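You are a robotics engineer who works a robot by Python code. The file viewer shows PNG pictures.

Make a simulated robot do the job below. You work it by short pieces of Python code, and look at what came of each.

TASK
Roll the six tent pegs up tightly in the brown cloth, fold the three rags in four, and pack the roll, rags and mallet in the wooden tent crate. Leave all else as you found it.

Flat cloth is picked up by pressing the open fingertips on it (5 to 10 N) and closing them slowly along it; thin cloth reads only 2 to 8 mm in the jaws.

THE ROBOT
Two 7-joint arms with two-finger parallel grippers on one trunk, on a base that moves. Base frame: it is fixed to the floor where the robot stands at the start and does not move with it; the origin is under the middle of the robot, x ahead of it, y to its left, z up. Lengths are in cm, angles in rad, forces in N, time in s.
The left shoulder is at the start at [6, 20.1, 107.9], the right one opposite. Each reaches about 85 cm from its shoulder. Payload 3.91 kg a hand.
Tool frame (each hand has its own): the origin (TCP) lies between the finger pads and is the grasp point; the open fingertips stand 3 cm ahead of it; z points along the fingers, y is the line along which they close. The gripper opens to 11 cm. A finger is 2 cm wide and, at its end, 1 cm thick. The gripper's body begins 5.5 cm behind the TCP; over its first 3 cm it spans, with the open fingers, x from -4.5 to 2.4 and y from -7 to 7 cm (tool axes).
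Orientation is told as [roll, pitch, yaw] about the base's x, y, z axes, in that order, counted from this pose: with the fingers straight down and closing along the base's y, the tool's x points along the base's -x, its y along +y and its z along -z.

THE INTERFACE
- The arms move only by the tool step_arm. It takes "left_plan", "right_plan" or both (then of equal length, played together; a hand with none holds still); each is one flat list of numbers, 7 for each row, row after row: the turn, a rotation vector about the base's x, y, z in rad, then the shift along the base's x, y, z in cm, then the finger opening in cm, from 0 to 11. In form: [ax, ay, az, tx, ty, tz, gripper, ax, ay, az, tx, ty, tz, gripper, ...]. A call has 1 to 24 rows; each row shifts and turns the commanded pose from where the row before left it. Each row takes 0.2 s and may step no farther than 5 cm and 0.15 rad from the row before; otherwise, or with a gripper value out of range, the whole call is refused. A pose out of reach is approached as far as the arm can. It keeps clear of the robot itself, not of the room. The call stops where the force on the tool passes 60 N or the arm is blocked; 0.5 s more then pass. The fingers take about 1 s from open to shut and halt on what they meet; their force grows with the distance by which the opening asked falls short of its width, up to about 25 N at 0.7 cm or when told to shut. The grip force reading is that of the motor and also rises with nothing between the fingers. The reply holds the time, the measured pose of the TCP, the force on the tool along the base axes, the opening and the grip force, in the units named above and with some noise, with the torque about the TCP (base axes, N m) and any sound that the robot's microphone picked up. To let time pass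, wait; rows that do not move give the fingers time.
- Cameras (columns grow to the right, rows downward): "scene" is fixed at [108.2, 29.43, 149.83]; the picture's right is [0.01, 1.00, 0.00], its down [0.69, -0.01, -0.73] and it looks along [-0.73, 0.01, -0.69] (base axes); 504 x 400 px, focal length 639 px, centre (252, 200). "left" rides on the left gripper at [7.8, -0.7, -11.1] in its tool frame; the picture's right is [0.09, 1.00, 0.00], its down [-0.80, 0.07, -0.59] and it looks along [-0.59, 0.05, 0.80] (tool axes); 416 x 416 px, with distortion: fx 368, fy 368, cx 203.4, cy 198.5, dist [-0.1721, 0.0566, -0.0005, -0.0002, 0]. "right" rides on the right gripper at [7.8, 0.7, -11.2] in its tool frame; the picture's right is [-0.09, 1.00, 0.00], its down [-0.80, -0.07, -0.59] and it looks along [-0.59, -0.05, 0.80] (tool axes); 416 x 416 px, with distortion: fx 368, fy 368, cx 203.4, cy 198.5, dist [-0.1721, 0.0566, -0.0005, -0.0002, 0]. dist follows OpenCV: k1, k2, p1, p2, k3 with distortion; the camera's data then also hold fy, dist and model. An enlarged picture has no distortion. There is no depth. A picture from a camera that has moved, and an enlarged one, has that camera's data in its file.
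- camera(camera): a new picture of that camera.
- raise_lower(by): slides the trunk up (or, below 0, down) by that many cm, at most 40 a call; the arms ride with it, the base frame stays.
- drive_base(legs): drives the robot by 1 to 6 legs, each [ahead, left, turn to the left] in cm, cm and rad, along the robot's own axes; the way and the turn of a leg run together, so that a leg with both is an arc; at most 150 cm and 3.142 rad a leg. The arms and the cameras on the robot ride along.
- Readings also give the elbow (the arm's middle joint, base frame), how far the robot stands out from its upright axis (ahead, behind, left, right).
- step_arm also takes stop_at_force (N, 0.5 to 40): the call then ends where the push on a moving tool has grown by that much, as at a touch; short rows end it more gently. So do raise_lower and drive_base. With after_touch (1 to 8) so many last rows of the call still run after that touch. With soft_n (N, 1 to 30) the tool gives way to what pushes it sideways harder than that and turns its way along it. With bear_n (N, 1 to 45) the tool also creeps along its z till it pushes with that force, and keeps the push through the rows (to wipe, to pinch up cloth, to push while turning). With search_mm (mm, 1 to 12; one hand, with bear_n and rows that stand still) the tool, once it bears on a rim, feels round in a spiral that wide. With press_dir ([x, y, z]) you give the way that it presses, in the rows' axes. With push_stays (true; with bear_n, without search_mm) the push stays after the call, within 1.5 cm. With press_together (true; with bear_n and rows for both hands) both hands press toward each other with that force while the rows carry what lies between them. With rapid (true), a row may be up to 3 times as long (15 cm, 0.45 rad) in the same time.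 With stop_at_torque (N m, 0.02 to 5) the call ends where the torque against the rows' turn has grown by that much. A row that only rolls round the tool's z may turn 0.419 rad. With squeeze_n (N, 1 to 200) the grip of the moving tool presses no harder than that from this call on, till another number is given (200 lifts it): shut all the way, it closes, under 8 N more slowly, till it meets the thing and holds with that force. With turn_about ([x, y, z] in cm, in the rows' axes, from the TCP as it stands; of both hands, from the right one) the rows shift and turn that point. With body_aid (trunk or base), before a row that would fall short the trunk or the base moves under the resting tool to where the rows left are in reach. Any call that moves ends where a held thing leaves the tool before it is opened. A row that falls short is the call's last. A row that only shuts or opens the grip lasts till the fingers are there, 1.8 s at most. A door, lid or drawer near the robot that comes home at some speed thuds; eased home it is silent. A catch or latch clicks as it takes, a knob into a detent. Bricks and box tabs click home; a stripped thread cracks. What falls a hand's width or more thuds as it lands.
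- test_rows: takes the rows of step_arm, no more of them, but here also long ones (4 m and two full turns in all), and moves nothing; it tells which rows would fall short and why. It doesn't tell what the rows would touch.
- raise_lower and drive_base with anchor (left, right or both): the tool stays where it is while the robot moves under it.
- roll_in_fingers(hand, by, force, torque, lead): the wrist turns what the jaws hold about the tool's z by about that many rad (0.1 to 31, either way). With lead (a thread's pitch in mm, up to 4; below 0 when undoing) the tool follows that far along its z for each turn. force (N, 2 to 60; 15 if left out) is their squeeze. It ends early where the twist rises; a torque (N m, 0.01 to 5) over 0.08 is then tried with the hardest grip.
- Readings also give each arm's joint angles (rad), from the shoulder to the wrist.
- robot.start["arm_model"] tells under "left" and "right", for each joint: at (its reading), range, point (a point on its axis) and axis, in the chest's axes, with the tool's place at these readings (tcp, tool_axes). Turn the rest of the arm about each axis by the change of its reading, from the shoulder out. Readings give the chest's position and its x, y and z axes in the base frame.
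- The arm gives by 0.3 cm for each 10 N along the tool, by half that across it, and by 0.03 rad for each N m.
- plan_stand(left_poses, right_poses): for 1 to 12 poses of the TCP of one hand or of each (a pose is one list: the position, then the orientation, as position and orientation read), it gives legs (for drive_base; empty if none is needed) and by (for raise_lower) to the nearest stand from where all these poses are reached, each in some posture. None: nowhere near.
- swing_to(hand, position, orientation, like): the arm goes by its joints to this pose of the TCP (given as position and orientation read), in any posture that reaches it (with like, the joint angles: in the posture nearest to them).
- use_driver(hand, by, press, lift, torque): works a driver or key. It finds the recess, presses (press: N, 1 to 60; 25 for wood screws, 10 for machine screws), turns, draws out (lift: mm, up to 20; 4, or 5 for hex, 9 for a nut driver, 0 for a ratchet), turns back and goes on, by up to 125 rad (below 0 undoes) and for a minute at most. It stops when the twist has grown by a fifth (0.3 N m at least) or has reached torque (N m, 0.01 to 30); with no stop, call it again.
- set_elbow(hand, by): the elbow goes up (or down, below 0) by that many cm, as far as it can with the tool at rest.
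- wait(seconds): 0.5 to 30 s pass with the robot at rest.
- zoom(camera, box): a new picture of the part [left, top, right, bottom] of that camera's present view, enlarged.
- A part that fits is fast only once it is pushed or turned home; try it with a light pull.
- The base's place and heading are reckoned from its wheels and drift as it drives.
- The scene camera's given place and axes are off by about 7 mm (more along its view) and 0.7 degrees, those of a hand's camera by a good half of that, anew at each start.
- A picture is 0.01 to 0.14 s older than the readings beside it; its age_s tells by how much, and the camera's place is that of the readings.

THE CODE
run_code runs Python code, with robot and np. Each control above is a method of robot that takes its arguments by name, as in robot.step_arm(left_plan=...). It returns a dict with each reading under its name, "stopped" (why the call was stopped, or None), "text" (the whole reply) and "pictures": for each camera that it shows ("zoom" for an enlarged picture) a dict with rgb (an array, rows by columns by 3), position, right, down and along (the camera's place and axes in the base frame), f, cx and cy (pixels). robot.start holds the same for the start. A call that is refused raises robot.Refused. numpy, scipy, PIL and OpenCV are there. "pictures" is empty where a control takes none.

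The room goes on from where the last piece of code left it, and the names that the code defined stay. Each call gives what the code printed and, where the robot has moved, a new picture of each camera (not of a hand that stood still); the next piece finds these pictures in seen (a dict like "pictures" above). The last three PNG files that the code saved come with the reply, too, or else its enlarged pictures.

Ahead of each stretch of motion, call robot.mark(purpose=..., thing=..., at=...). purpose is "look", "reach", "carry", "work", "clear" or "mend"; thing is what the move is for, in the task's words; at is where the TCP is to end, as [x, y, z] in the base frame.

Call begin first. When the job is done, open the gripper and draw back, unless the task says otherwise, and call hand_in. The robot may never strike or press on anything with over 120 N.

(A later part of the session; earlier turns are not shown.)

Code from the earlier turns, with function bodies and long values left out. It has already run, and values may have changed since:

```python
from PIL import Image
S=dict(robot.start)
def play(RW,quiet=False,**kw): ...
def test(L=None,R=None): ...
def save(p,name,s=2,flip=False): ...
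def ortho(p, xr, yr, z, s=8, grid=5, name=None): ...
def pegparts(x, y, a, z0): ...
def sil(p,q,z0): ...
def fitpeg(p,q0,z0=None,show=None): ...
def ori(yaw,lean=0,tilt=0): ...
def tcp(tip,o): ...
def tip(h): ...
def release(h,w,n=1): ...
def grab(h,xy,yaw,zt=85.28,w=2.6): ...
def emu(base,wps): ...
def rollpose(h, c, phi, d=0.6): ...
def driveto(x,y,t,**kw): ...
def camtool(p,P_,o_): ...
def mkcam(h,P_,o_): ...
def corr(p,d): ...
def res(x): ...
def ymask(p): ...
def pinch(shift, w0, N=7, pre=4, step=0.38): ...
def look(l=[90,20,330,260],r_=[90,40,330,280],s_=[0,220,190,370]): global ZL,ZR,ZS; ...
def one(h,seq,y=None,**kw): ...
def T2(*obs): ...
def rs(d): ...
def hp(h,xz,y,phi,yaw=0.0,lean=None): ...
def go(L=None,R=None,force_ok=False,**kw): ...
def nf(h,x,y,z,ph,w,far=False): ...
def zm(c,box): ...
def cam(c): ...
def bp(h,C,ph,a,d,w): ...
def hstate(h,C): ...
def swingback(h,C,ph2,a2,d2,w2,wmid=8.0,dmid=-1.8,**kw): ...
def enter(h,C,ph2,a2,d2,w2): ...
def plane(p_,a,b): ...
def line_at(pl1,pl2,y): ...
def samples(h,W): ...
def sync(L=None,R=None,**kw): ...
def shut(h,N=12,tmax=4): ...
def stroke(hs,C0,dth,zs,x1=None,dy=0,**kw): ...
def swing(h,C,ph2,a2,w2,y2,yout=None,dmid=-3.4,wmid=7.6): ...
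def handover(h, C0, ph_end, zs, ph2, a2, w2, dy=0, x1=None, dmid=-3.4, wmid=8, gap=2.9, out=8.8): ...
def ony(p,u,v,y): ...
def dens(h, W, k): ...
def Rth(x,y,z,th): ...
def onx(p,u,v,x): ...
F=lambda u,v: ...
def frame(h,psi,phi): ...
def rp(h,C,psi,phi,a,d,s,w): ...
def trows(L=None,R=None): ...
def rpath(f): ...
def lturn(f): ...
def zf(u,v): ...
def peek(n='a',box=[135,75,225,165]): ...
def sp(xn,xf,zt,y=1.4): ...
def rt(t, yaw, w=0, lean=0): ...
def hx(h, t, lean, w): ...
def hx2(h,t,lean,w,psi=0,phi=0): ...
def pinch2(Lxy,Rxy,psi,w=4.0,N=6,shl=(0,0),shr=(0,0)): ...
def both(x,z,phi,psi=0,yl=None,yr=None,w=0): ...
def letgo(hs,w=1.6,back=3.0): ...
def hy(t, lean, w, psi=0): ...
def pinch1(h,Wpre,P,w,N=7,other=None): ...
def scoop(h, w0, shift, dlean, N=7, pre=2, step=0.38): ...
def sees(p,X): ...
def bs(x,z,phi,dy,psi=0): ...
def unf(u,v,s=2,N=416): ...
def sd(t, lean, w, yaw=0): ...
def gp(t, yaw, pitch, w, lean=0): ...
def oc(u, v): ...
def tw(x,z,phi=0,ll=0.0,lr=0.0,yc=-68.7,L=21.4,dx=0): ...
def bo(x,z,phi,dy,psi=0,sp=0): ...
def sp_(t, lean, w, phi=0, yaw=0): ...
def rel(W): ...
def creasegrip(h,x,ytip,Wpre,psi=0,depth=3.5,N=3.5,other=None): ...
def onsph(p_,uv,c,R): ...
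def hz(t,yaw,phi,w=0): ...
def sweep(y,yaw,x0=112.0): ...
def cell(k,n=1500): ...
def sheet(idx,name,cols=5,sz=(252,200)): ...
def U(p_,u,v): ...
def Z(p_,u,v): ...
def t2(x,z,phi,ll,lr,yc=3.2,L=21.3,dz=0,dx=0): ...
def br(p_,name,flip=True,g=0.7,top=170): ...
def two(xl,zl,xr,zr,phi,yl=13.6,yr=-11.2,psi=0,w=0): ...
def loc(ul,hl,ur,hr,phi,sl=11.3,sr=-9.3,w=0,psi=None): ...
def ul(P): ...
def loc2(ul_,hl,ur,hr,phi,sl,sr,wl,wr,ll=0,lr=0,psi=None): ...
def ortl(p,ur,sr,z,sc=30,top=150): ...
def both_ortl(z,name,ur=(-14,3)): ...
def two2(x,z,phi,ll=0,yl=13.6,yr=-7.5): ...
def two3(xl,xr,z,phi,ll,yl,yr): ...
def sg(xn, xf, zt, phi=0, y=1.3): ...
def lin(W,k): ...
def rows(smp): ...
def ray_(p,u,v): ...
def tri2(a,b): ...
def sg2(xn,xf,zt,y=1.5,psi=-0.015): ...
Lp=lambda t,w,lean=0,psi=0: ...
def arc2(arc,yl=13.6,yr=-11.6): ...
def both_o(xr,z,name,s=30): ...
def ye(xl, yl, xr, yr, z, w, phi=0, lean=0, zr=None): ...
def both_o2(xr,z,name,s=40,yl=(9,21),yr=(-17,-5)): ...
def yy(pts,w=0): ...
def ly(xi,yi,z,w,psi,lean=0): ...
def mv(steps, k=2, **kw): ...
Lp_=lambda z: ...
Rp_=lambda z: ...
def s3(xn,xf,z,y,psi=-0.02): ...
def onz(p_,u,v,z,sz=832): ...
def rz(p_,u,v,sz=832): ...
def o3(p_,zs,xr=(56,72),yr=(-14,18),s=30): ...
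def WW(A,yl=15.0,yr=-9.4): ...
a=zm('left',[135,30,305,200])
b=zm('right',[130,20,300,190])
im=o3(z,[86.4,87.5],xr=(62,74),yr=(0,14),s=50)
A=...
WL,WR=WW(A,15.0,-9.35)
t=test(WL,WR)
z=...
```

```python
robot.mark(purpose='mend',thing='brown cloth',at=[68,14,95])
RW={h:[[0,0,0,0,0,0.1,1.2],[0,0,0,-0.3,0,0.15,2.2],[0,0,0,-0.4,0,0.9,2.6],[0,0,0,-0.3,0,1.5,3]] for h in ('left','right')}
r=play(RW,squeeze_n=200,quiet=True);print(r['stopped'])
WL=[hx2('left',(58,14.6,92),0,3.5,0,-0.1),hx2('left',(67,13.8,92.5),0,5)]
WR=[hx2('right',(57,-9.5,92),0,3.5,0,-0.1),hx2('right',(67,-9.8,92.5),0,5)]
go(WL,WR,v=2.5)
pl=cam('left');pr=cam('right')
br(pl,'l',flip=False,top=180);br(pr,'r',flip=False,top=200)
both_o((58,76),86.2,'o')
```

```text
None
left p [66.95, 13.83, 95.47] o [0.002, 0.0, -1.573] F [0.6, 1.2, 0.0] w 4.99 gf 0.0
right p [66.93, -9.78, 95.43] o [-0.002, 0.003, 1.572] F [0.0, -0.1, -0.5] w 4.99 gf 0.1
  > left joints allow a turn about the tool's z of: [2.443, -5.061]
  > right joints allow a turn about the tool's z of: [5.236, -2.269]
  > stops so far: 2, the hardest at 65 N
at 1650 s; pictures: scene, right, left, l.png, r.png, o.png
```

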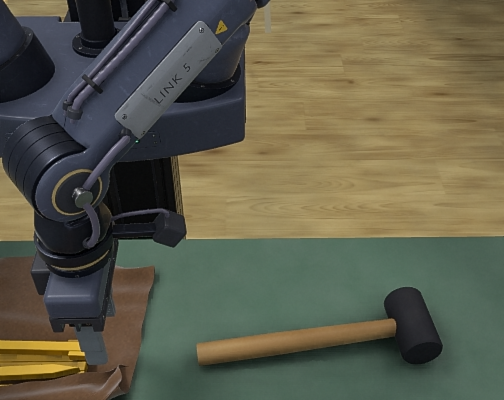

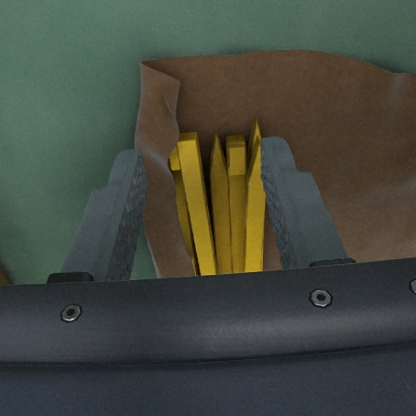

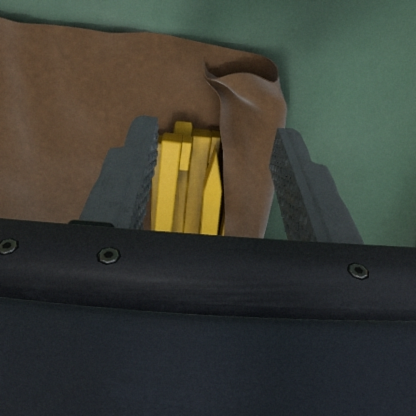

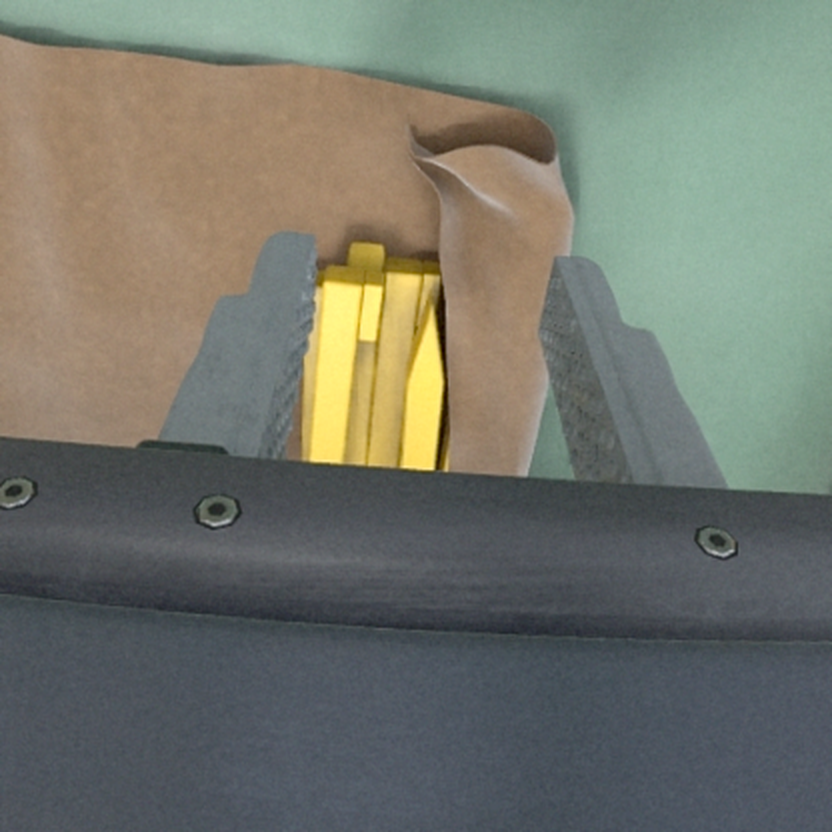

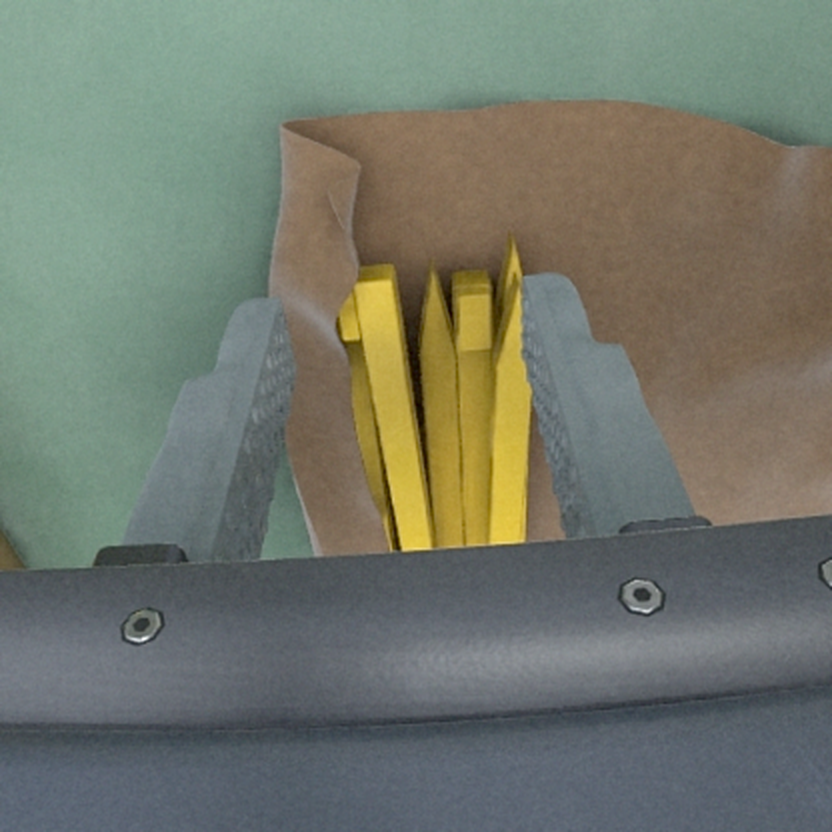

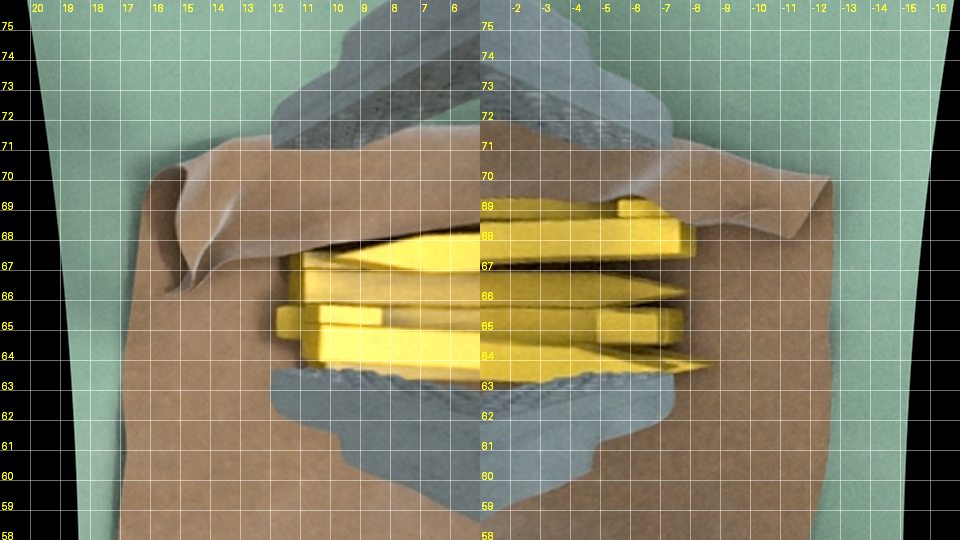

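```python
a=zm('left',[135,100,265,230]); br(a,'l',flip=False,top=190)
b=zm('right',[145,105,285,245]); br(b,'r',flip=False,top=190)
z=zm('scene',[0,325,110,400]); Image.fromarray((255*np.clip(z['rgb']/190,0,1)**0.7).astype('u1')).resize((1100,873),Image.LANCZOS).save('z.png')
```

```text
at 1650 s; pictures: l.png, r.png, z.png
```

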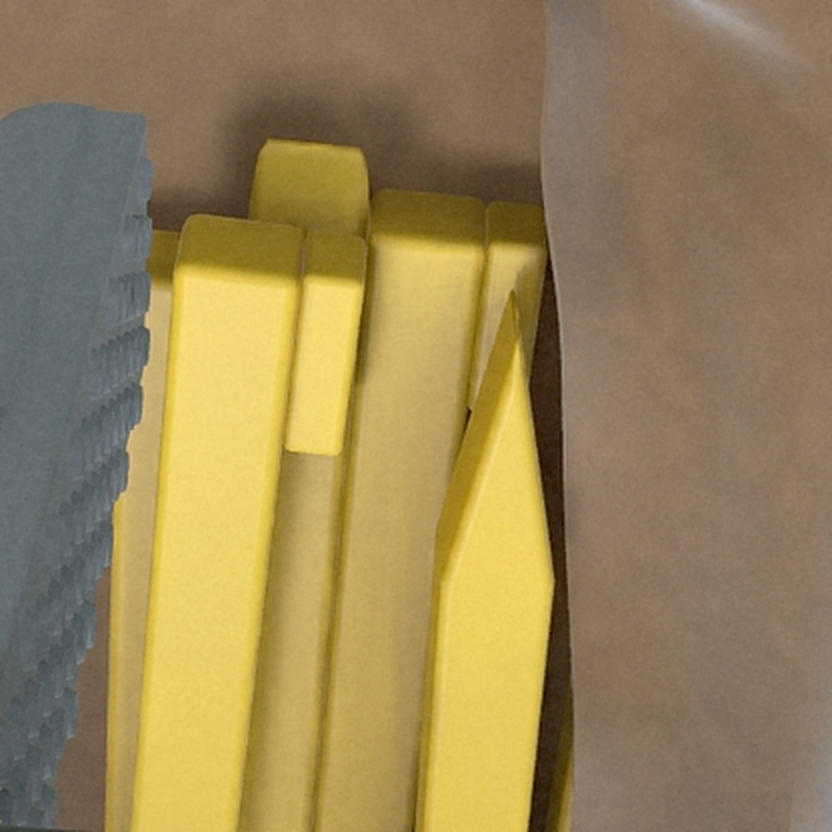

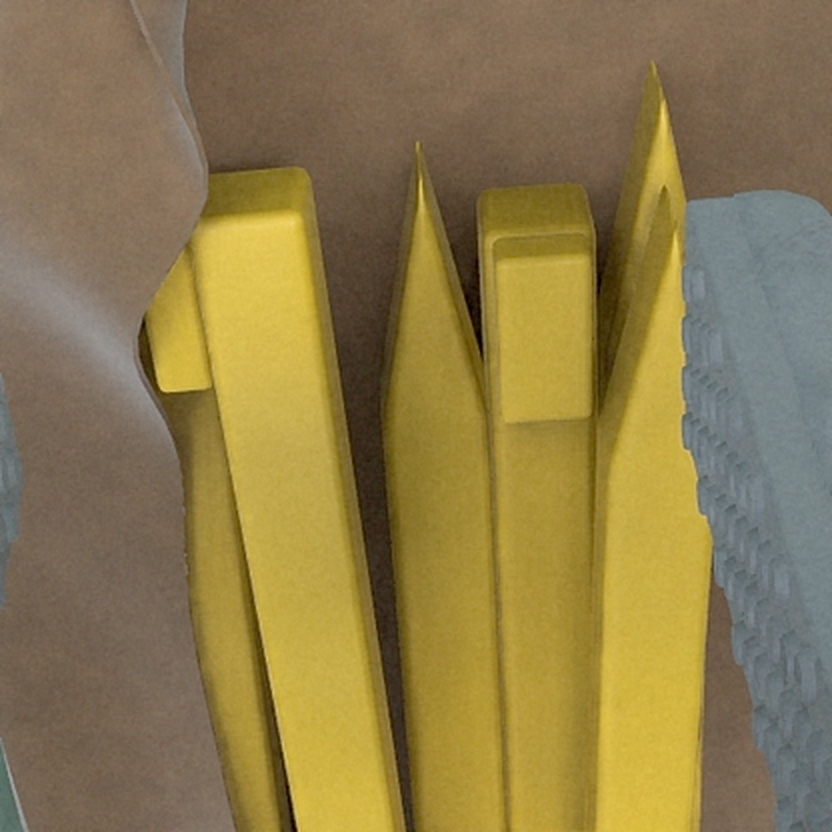

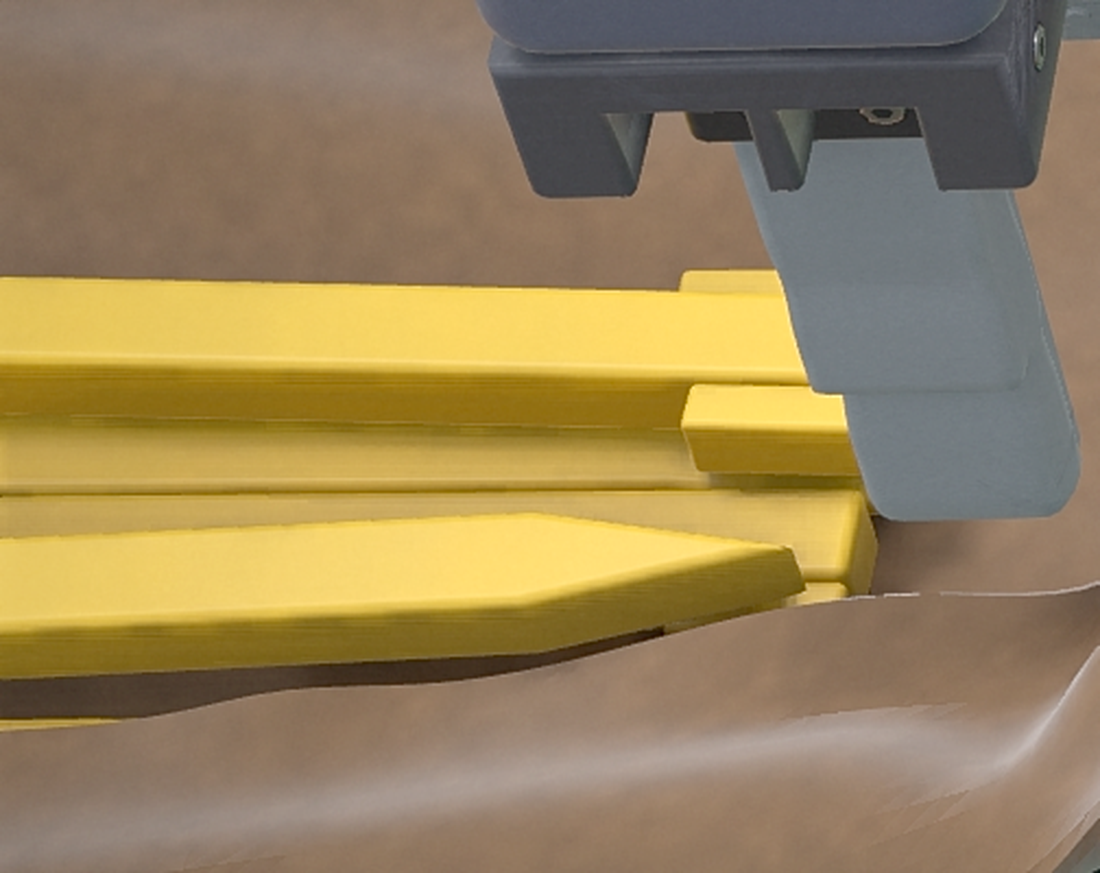

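```python
robot.mark(purpose='mend',thing='tent pegs',at=[67.87,0.8,89.7])
WL=[hx2('left',(63.5,13.8,92.3),0.2,3,0,0),hx2('left',(60,12.5,91),0.4,0,0,0)]
WR=[hx2('right',(67.5,-3.5,91.5),0,3,0.02),hx2('right',(67.87,0.8,88.6),0,1.85,0.036)]
t=test(WL,WR)
if 'every row is in reach' in t['text']:
    go(WL,WR,v=2)
    print(tip('right'))
    pl=cam('left');pr=cam('right')
    br(pl,'l',flip=False,top=180);br(pr,'r',flip=False,top=200)
    im=ortho(pr,(62,73),(-9,6),87.5,s=60,grid=1)
    Image.fromarray((255*np.clip(np.array(im)/200,0,1)**0.8).astype('u1')).save('o.png')
```

```text
every row is in reach
left p [60.03, 13.69, 93.74] o [-0.002, -0.405, -1.567] F [0.2, 0.7, -1.0] w 0.0 gf 17.4
right p [67.93, 0.82, 91.63] o [-0.002, 0.0, 1.607] F [0.2, -0.4, -0.5] w 1.8 gf 0.1
  > left joints allow a turn about the tool's z of: [2.443, -5.411]
  > right joints allow a turn about the tool's z of: [4.887, -2.443]
  > stops so far: 2, the hardest at 65 N
[67.936  0.82  88.63 ]
at 1652 s; pictures: scene, right, left, l.png, r.png, o.png
```

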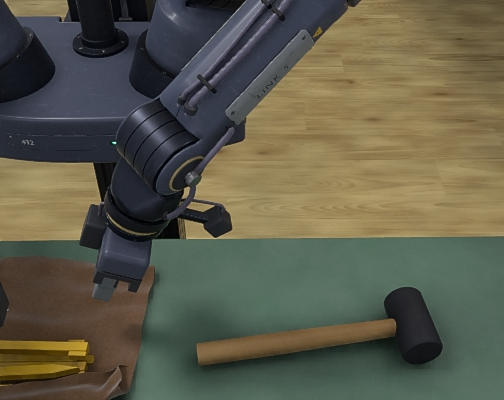

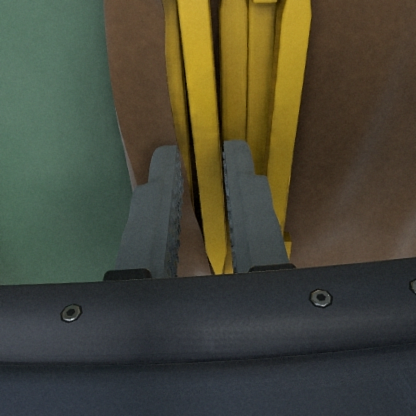

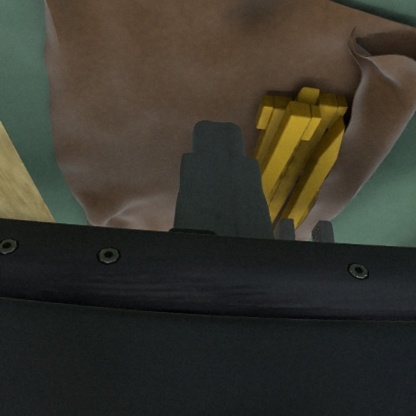

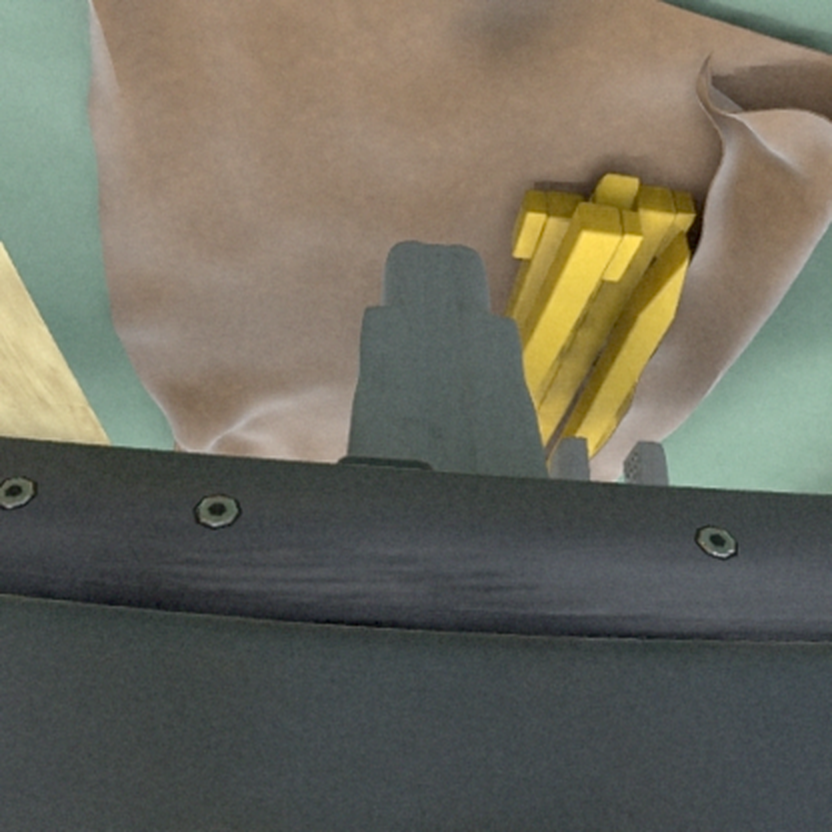

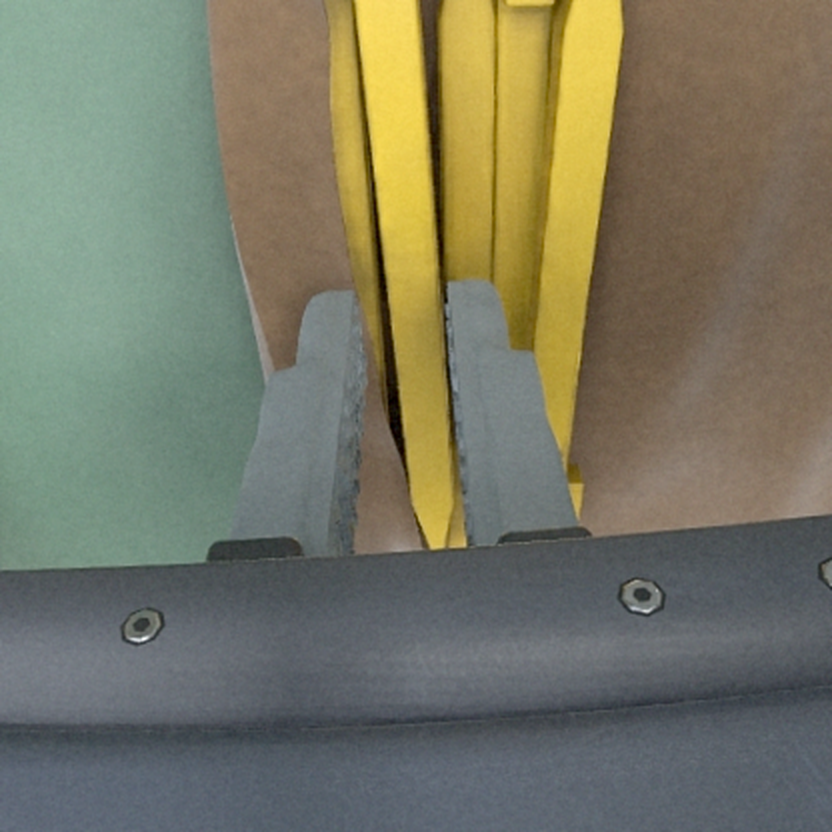

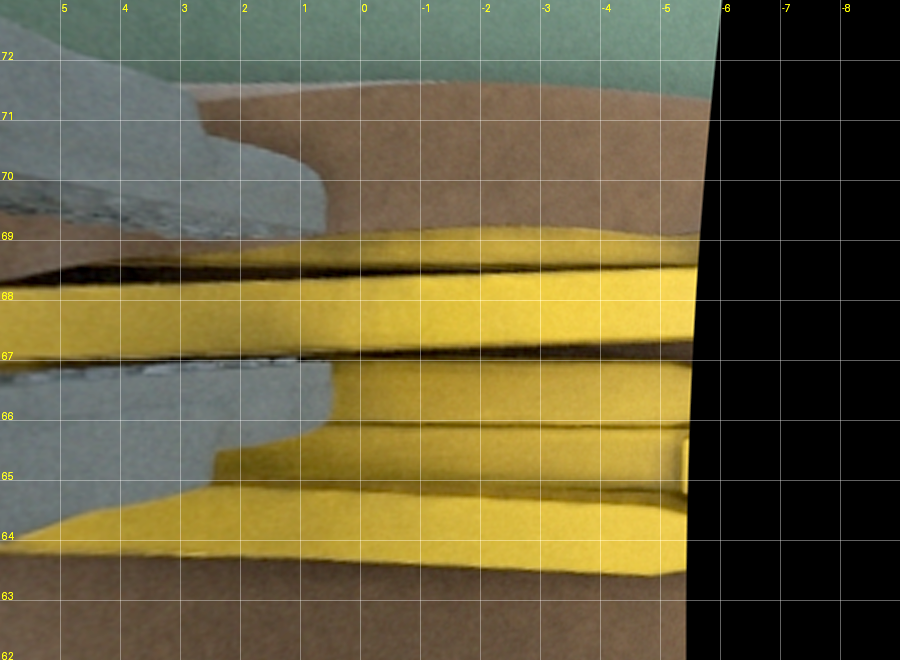

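```python
go(None,[hx2('right',(67.7,0.8,88.0),0,1.85,0.036)],v=0.6,quiet=True)
r=go(None,[hx2('right',(67.7,0.8,86.72),0,1.85,0.036)],v=0.35,stop_at_force=2.5)
print(tip('right'))
if tip('right')[2]<87.0:
    shut('right',10)
    r=play({'right':[[0,0,0,0,0,0.3,0],[0,0,0,-0.05,0,0.3,0],[0,0,0,-0.1,0,0.2,0]]})
pl=cam('left');pr=cam('right')
a=zm('left',[220,60,416,256]); br(a,'l',flip=False,top=190)
br(pr,'r',flip=False,top=200)
z=zm('scene',[0,325,110,400]); Image.fromarray((255*np.clip(z['rgb']/190,0,1)**0.7).astype('u1')).resize((1100,873),Image.LANCZOS).save('z.png')
```

```text
right p [67.69, 0.8, 89.69] o [0.0, 0.002, 1.607] F [0.0, 0.0, -0.5] w 1.8 gf 0.0
  > right joints allow a turn about the tool's z of: [5.061, -2.443]
  > stops so far: 2, the hardest at 65 N
[67.69   0.794 86.69 ]
right p [67.71, 0.86, 89.72] o [0.002, 0.002, 1.607] F [0.4, -0.6, 0.9] w 1.13 gf 9.1
  > right joints allow a turn about the tool's z of: [5.061, -2.443]
  > stops so far: 2, the hardest at 65 N
right p [67.51, 0.74, 90.55] o [0.002, 0.002, 1.607] F [0.3, -0.3, -0.9] w 1.13 gf 8.9
  > right joints allow a turn about the tool's z of: [5.061, -2.443]
  > stops so far: 2, the hardest at 65 N
at 1656 s; pictures: scene, right, l.png, r.png, z.png
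```

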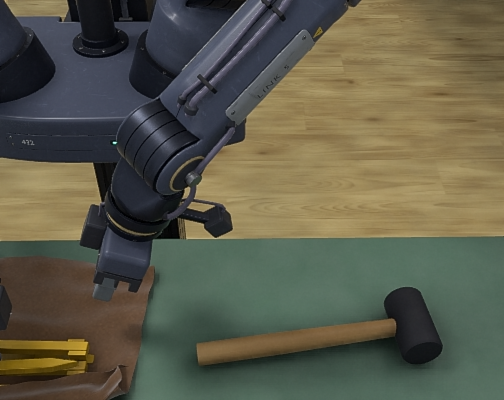

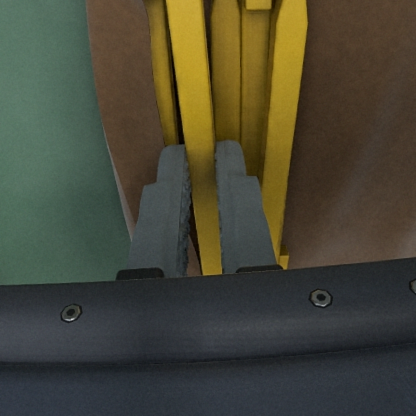

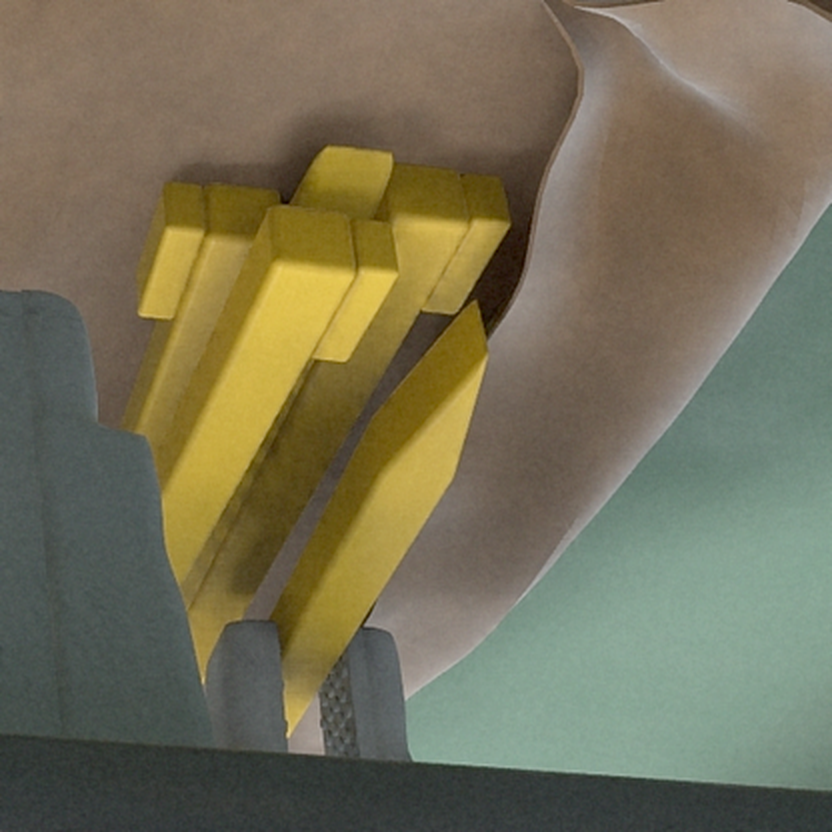

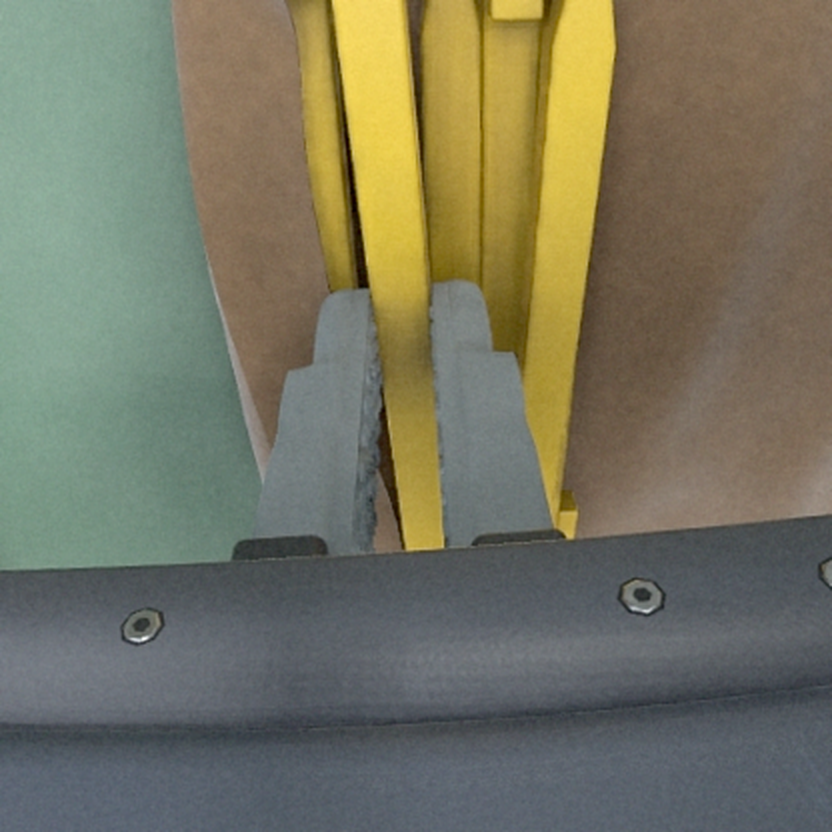

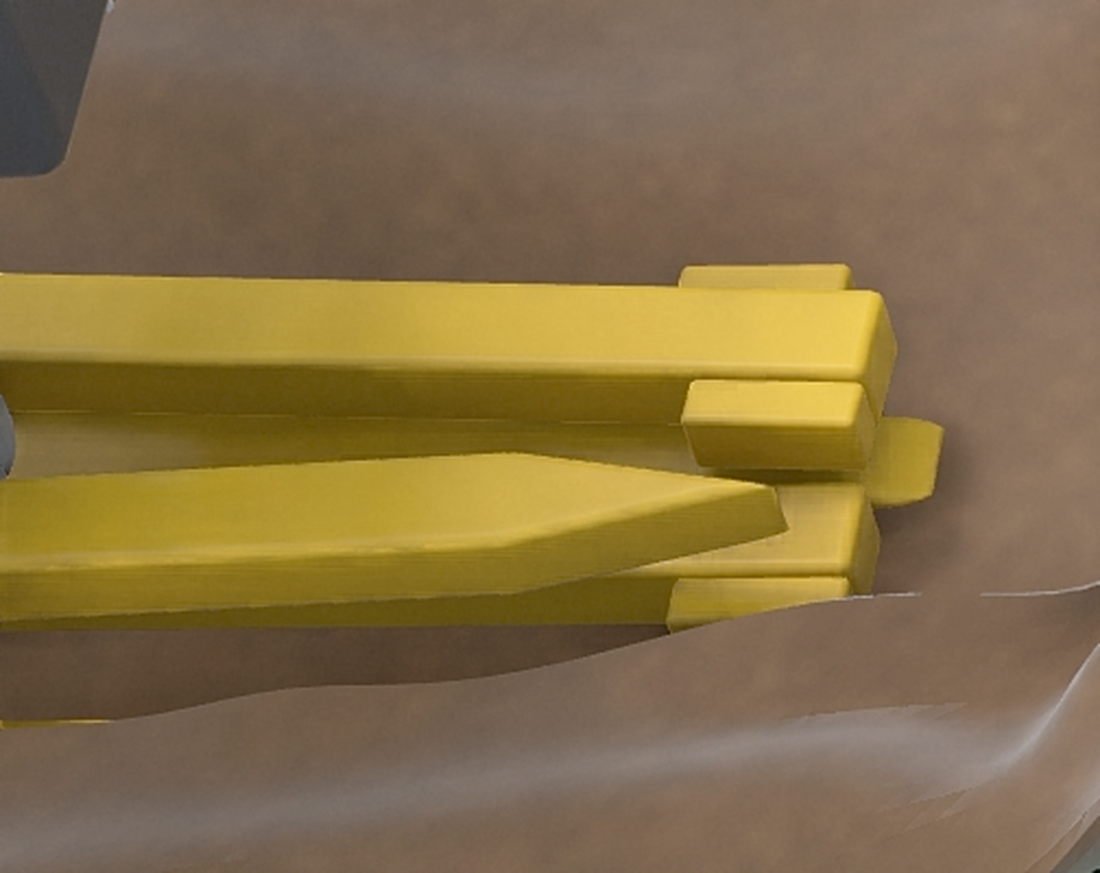

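```python
go(None,[hx2('right',(66.6,0.8,87.7),0,0,0.0)],v=0.5,quiet=True)
r=go(None,[hx2('right',(66.58,0.8,86.75),0,0,0.0)],v=0.25,stop_at_force=2)
print(tip('right'))
pl=cam('left');pr=cam('right')
a=zm('left',[220,60,416,256]); br(a,'l',flip=False,top=190)
br(pr,'r',flip=False,top=200)
z=zm('scene',[0,325,110,400]); Image.fromarray((255*np.clip(z['rgb']/190,0,1)**0.7).astype('u1')).resize((1100,873),Image.LANCZOS).save('z.png')
```

```text
right p [66.57, 0.77, 89.78] o [-0.003, -0.005, 1.573] F [0.1, -0.2, -1.0] w 1.13 gf 9.8
STOPPED: stopped in row 5 (right hand): the force on the tool changed by as much as was asked; the commanded pose now lies on the row's line, as far along as the tool got
  > right joints allow a turn about the tool's z of: [4.887, -2.443]
  > stops so far: 2, the hardest at 65 N
  > stopped in row 5 (right hand): the force on the tool changed by as much as was asked; the commanded pose now lies on the row's line, as far along as the tool got
[66.579  0.785 86.78 ]
at 1659 s; pictures: scene, right, l.png, r.png, z.png
```

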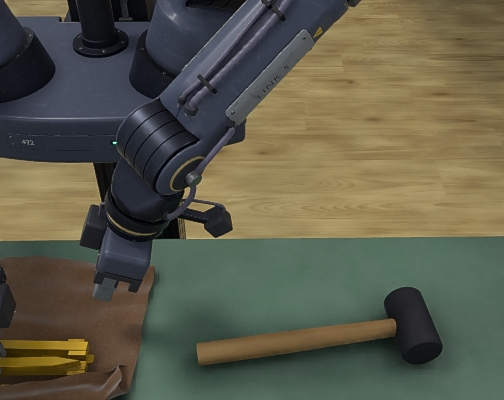

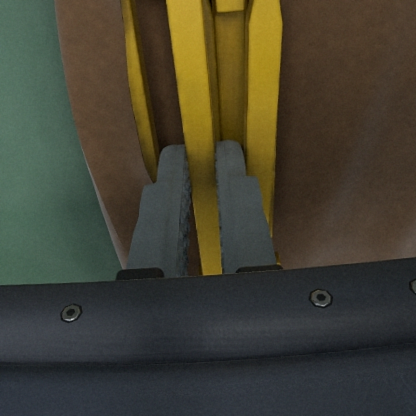

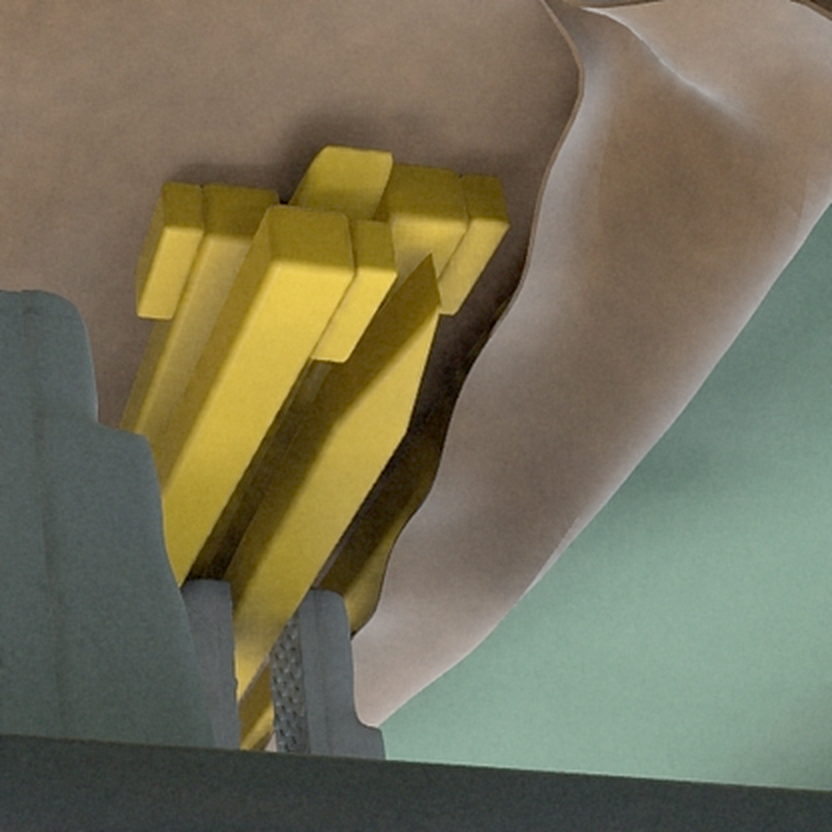

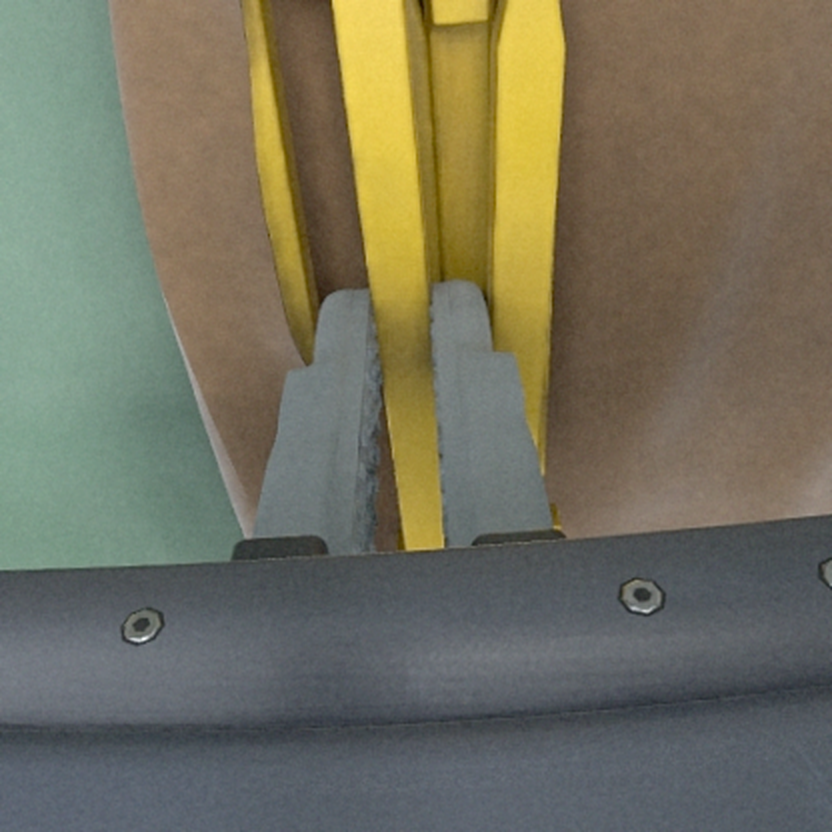

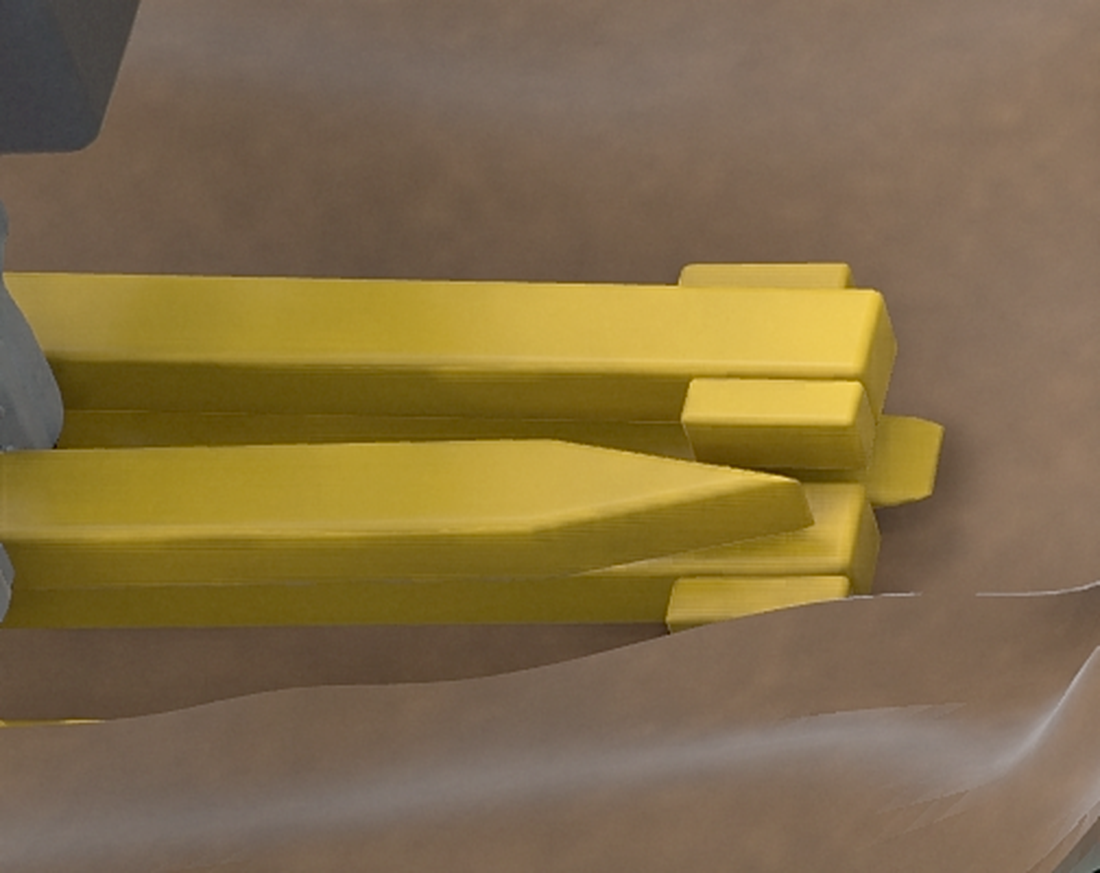

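```python
r=play({'right':[[0,0,0,0.03,0,0,1.55],[0,0,0,0.04,0,0,1.55],[0,0,0,0,0,0.3,1.55],[0,0,0,0,0,0.7,1.55],[0,0,0,0,0,1.0,1.55]]},squeeze_n=200,quiet=True)
WL=[hx2('left',(59.5,9.5,89),0.45,0,0,-0.1),hx2('left',(59.0,7.0,86.4),0.45,0,0,-0.2)]
WR=[hx2('right',(67.3,1.5,89.3),-0.05,9.6,0),hx2('right',(67.6,1.5,89.0),-0.1,9.6,0)]
t=test(WL+[WL[-1]],WR+[hx2('right',(67.6,1.5,85.7),-0.1,9.6,0)])
if 'every row is in reach' in t['text']:
    go(WL,WR,v=1.0,quiet=True)
    r=go([hx2('left',(59.0,7.0,85.9),0.45,0,0,-0.2)],[hx2('right',(67.6,1.5,85.75),-0.1,9.6,0)],v=0.5,stop_at_force=3)
    print(tip('left'),tip('right'))
    pl=cam('left');pr=cam('right')
    br(pl,'l',flip=False,top=180);br(pr,'r',flip=False,top=200)
```

```text
every row is in reach
left p [58.52, 8.25, 88.54] o [0.223, -0.435, -1.67] F [0.7, 0.6, -1.2] w 0.0 gf 17.6
right p [67.61, 1.22, 88.76] o [0.0, -0.103, 1.573] F [0.1, -0.1, -0.4] w 9.6 gf 0.1
  > left joints allow a turn about the tool's z of: [3.491, -6.109]
  > right joints allow a turn about the tool's z of: [5.061, -2.443]
  > stops so far: 2, the hardest at 65 N
[59.058  6.957 85.887] [67.609  1.528 85.776]
at 1666 s; pictures: scene, right, left, l.png, r.png
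```

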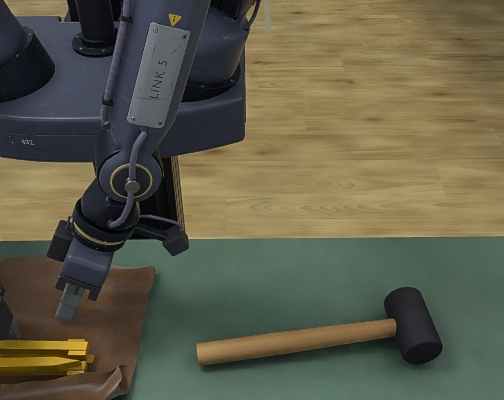

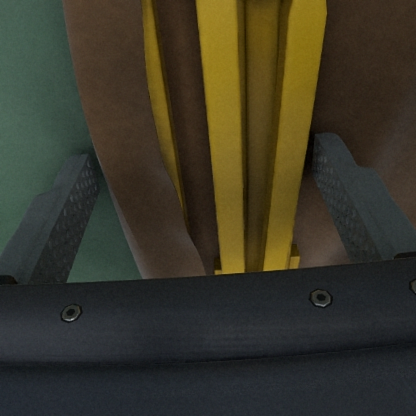

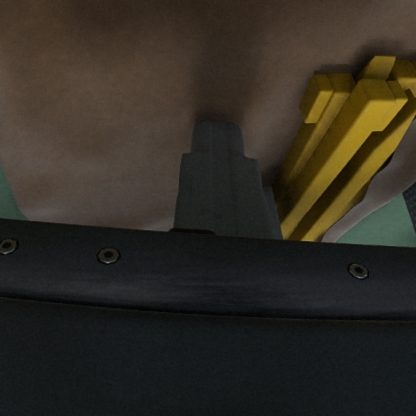

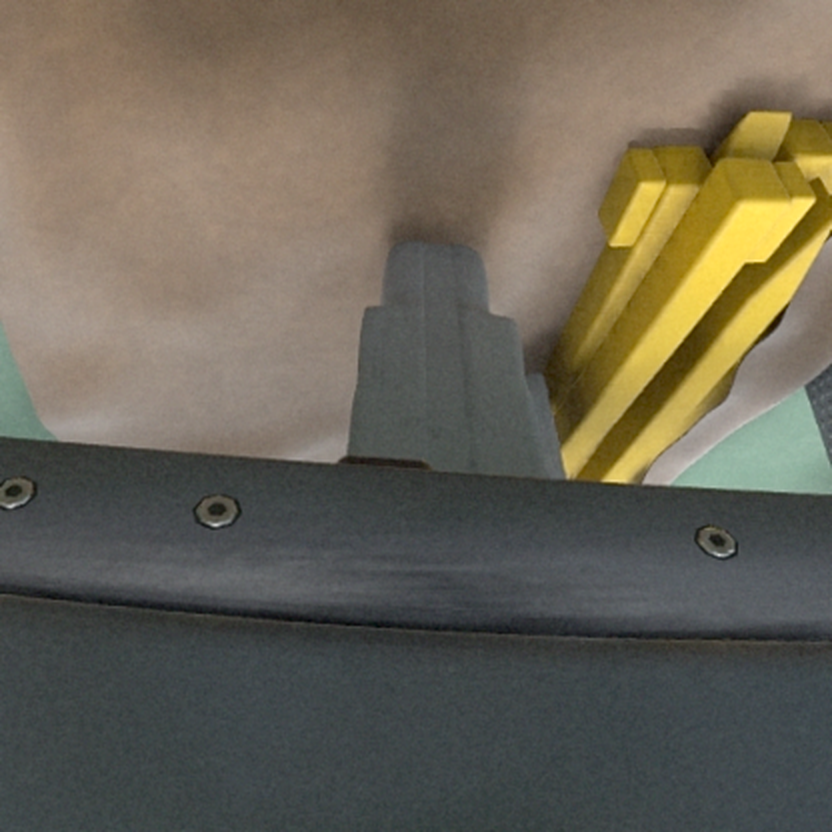

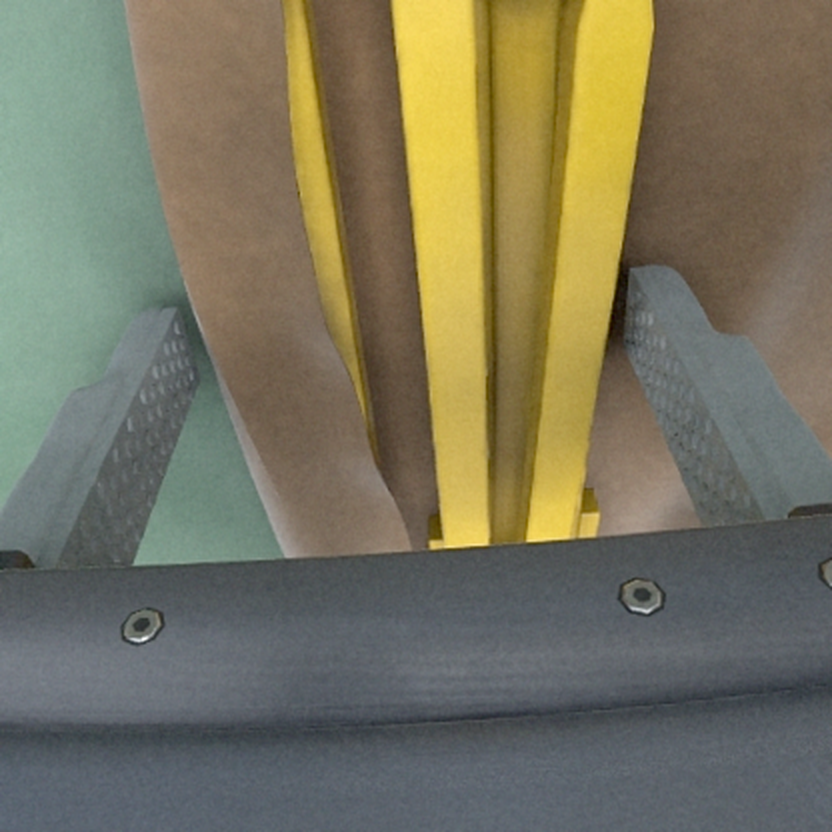

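```python
r=play({'left':[[0,0,0,0,0,-0.15,0]]*5},stop_at_force=3,quiet=True)
r=play({'left':[[0,0,0,0,0,-0.07,0]]})
print(tip('left'))
r=play({'right':[[0,0,0,dx,0,-0.02,9.6] for dx in (0.3,0.3,0.25,0.25,0.25,0.25,0.25,0.25,0.2,0.15)]})
print(tip('right'),S['left_contact_force'])
pl=cam('left');pr=cam('right')
br(pl,'l',flip=False,top=180);br(pr,'r',flip=False,top=200)
z=zm('scene',[0,240,160,400]); Image.fromarray(z['rgb']).resize((900,900),Image.LANCZOS).save('z.png')
```

```text
left p [58.5, 8.29, 88.36] o [0.223, -0.435, -1.67] F [0.5, 0.8, -1.0] w 0.0 gf 17.8
  > left joints allow a turn about the tool's z of: [3.491, -6.109]
  > stops so far: 2, the hardest at 65 N
[59.038  6.997 85.707]
right p [70.02, 1.22, 88.65] o [0.002, -0.101, 1.571] F [-0.6, 0.1, -0.8] w 9.6 gf 0.2
  > right joints allow a turn about the tool's z of: [4.887, -2.269]
  > stops so far: 2, the hardest at 65 N
[70.014  1.522 85.665] [0.5, 0.9, -1.1]
at 1670 s; pictures: scene, right, l.png, r.png, z.png
```

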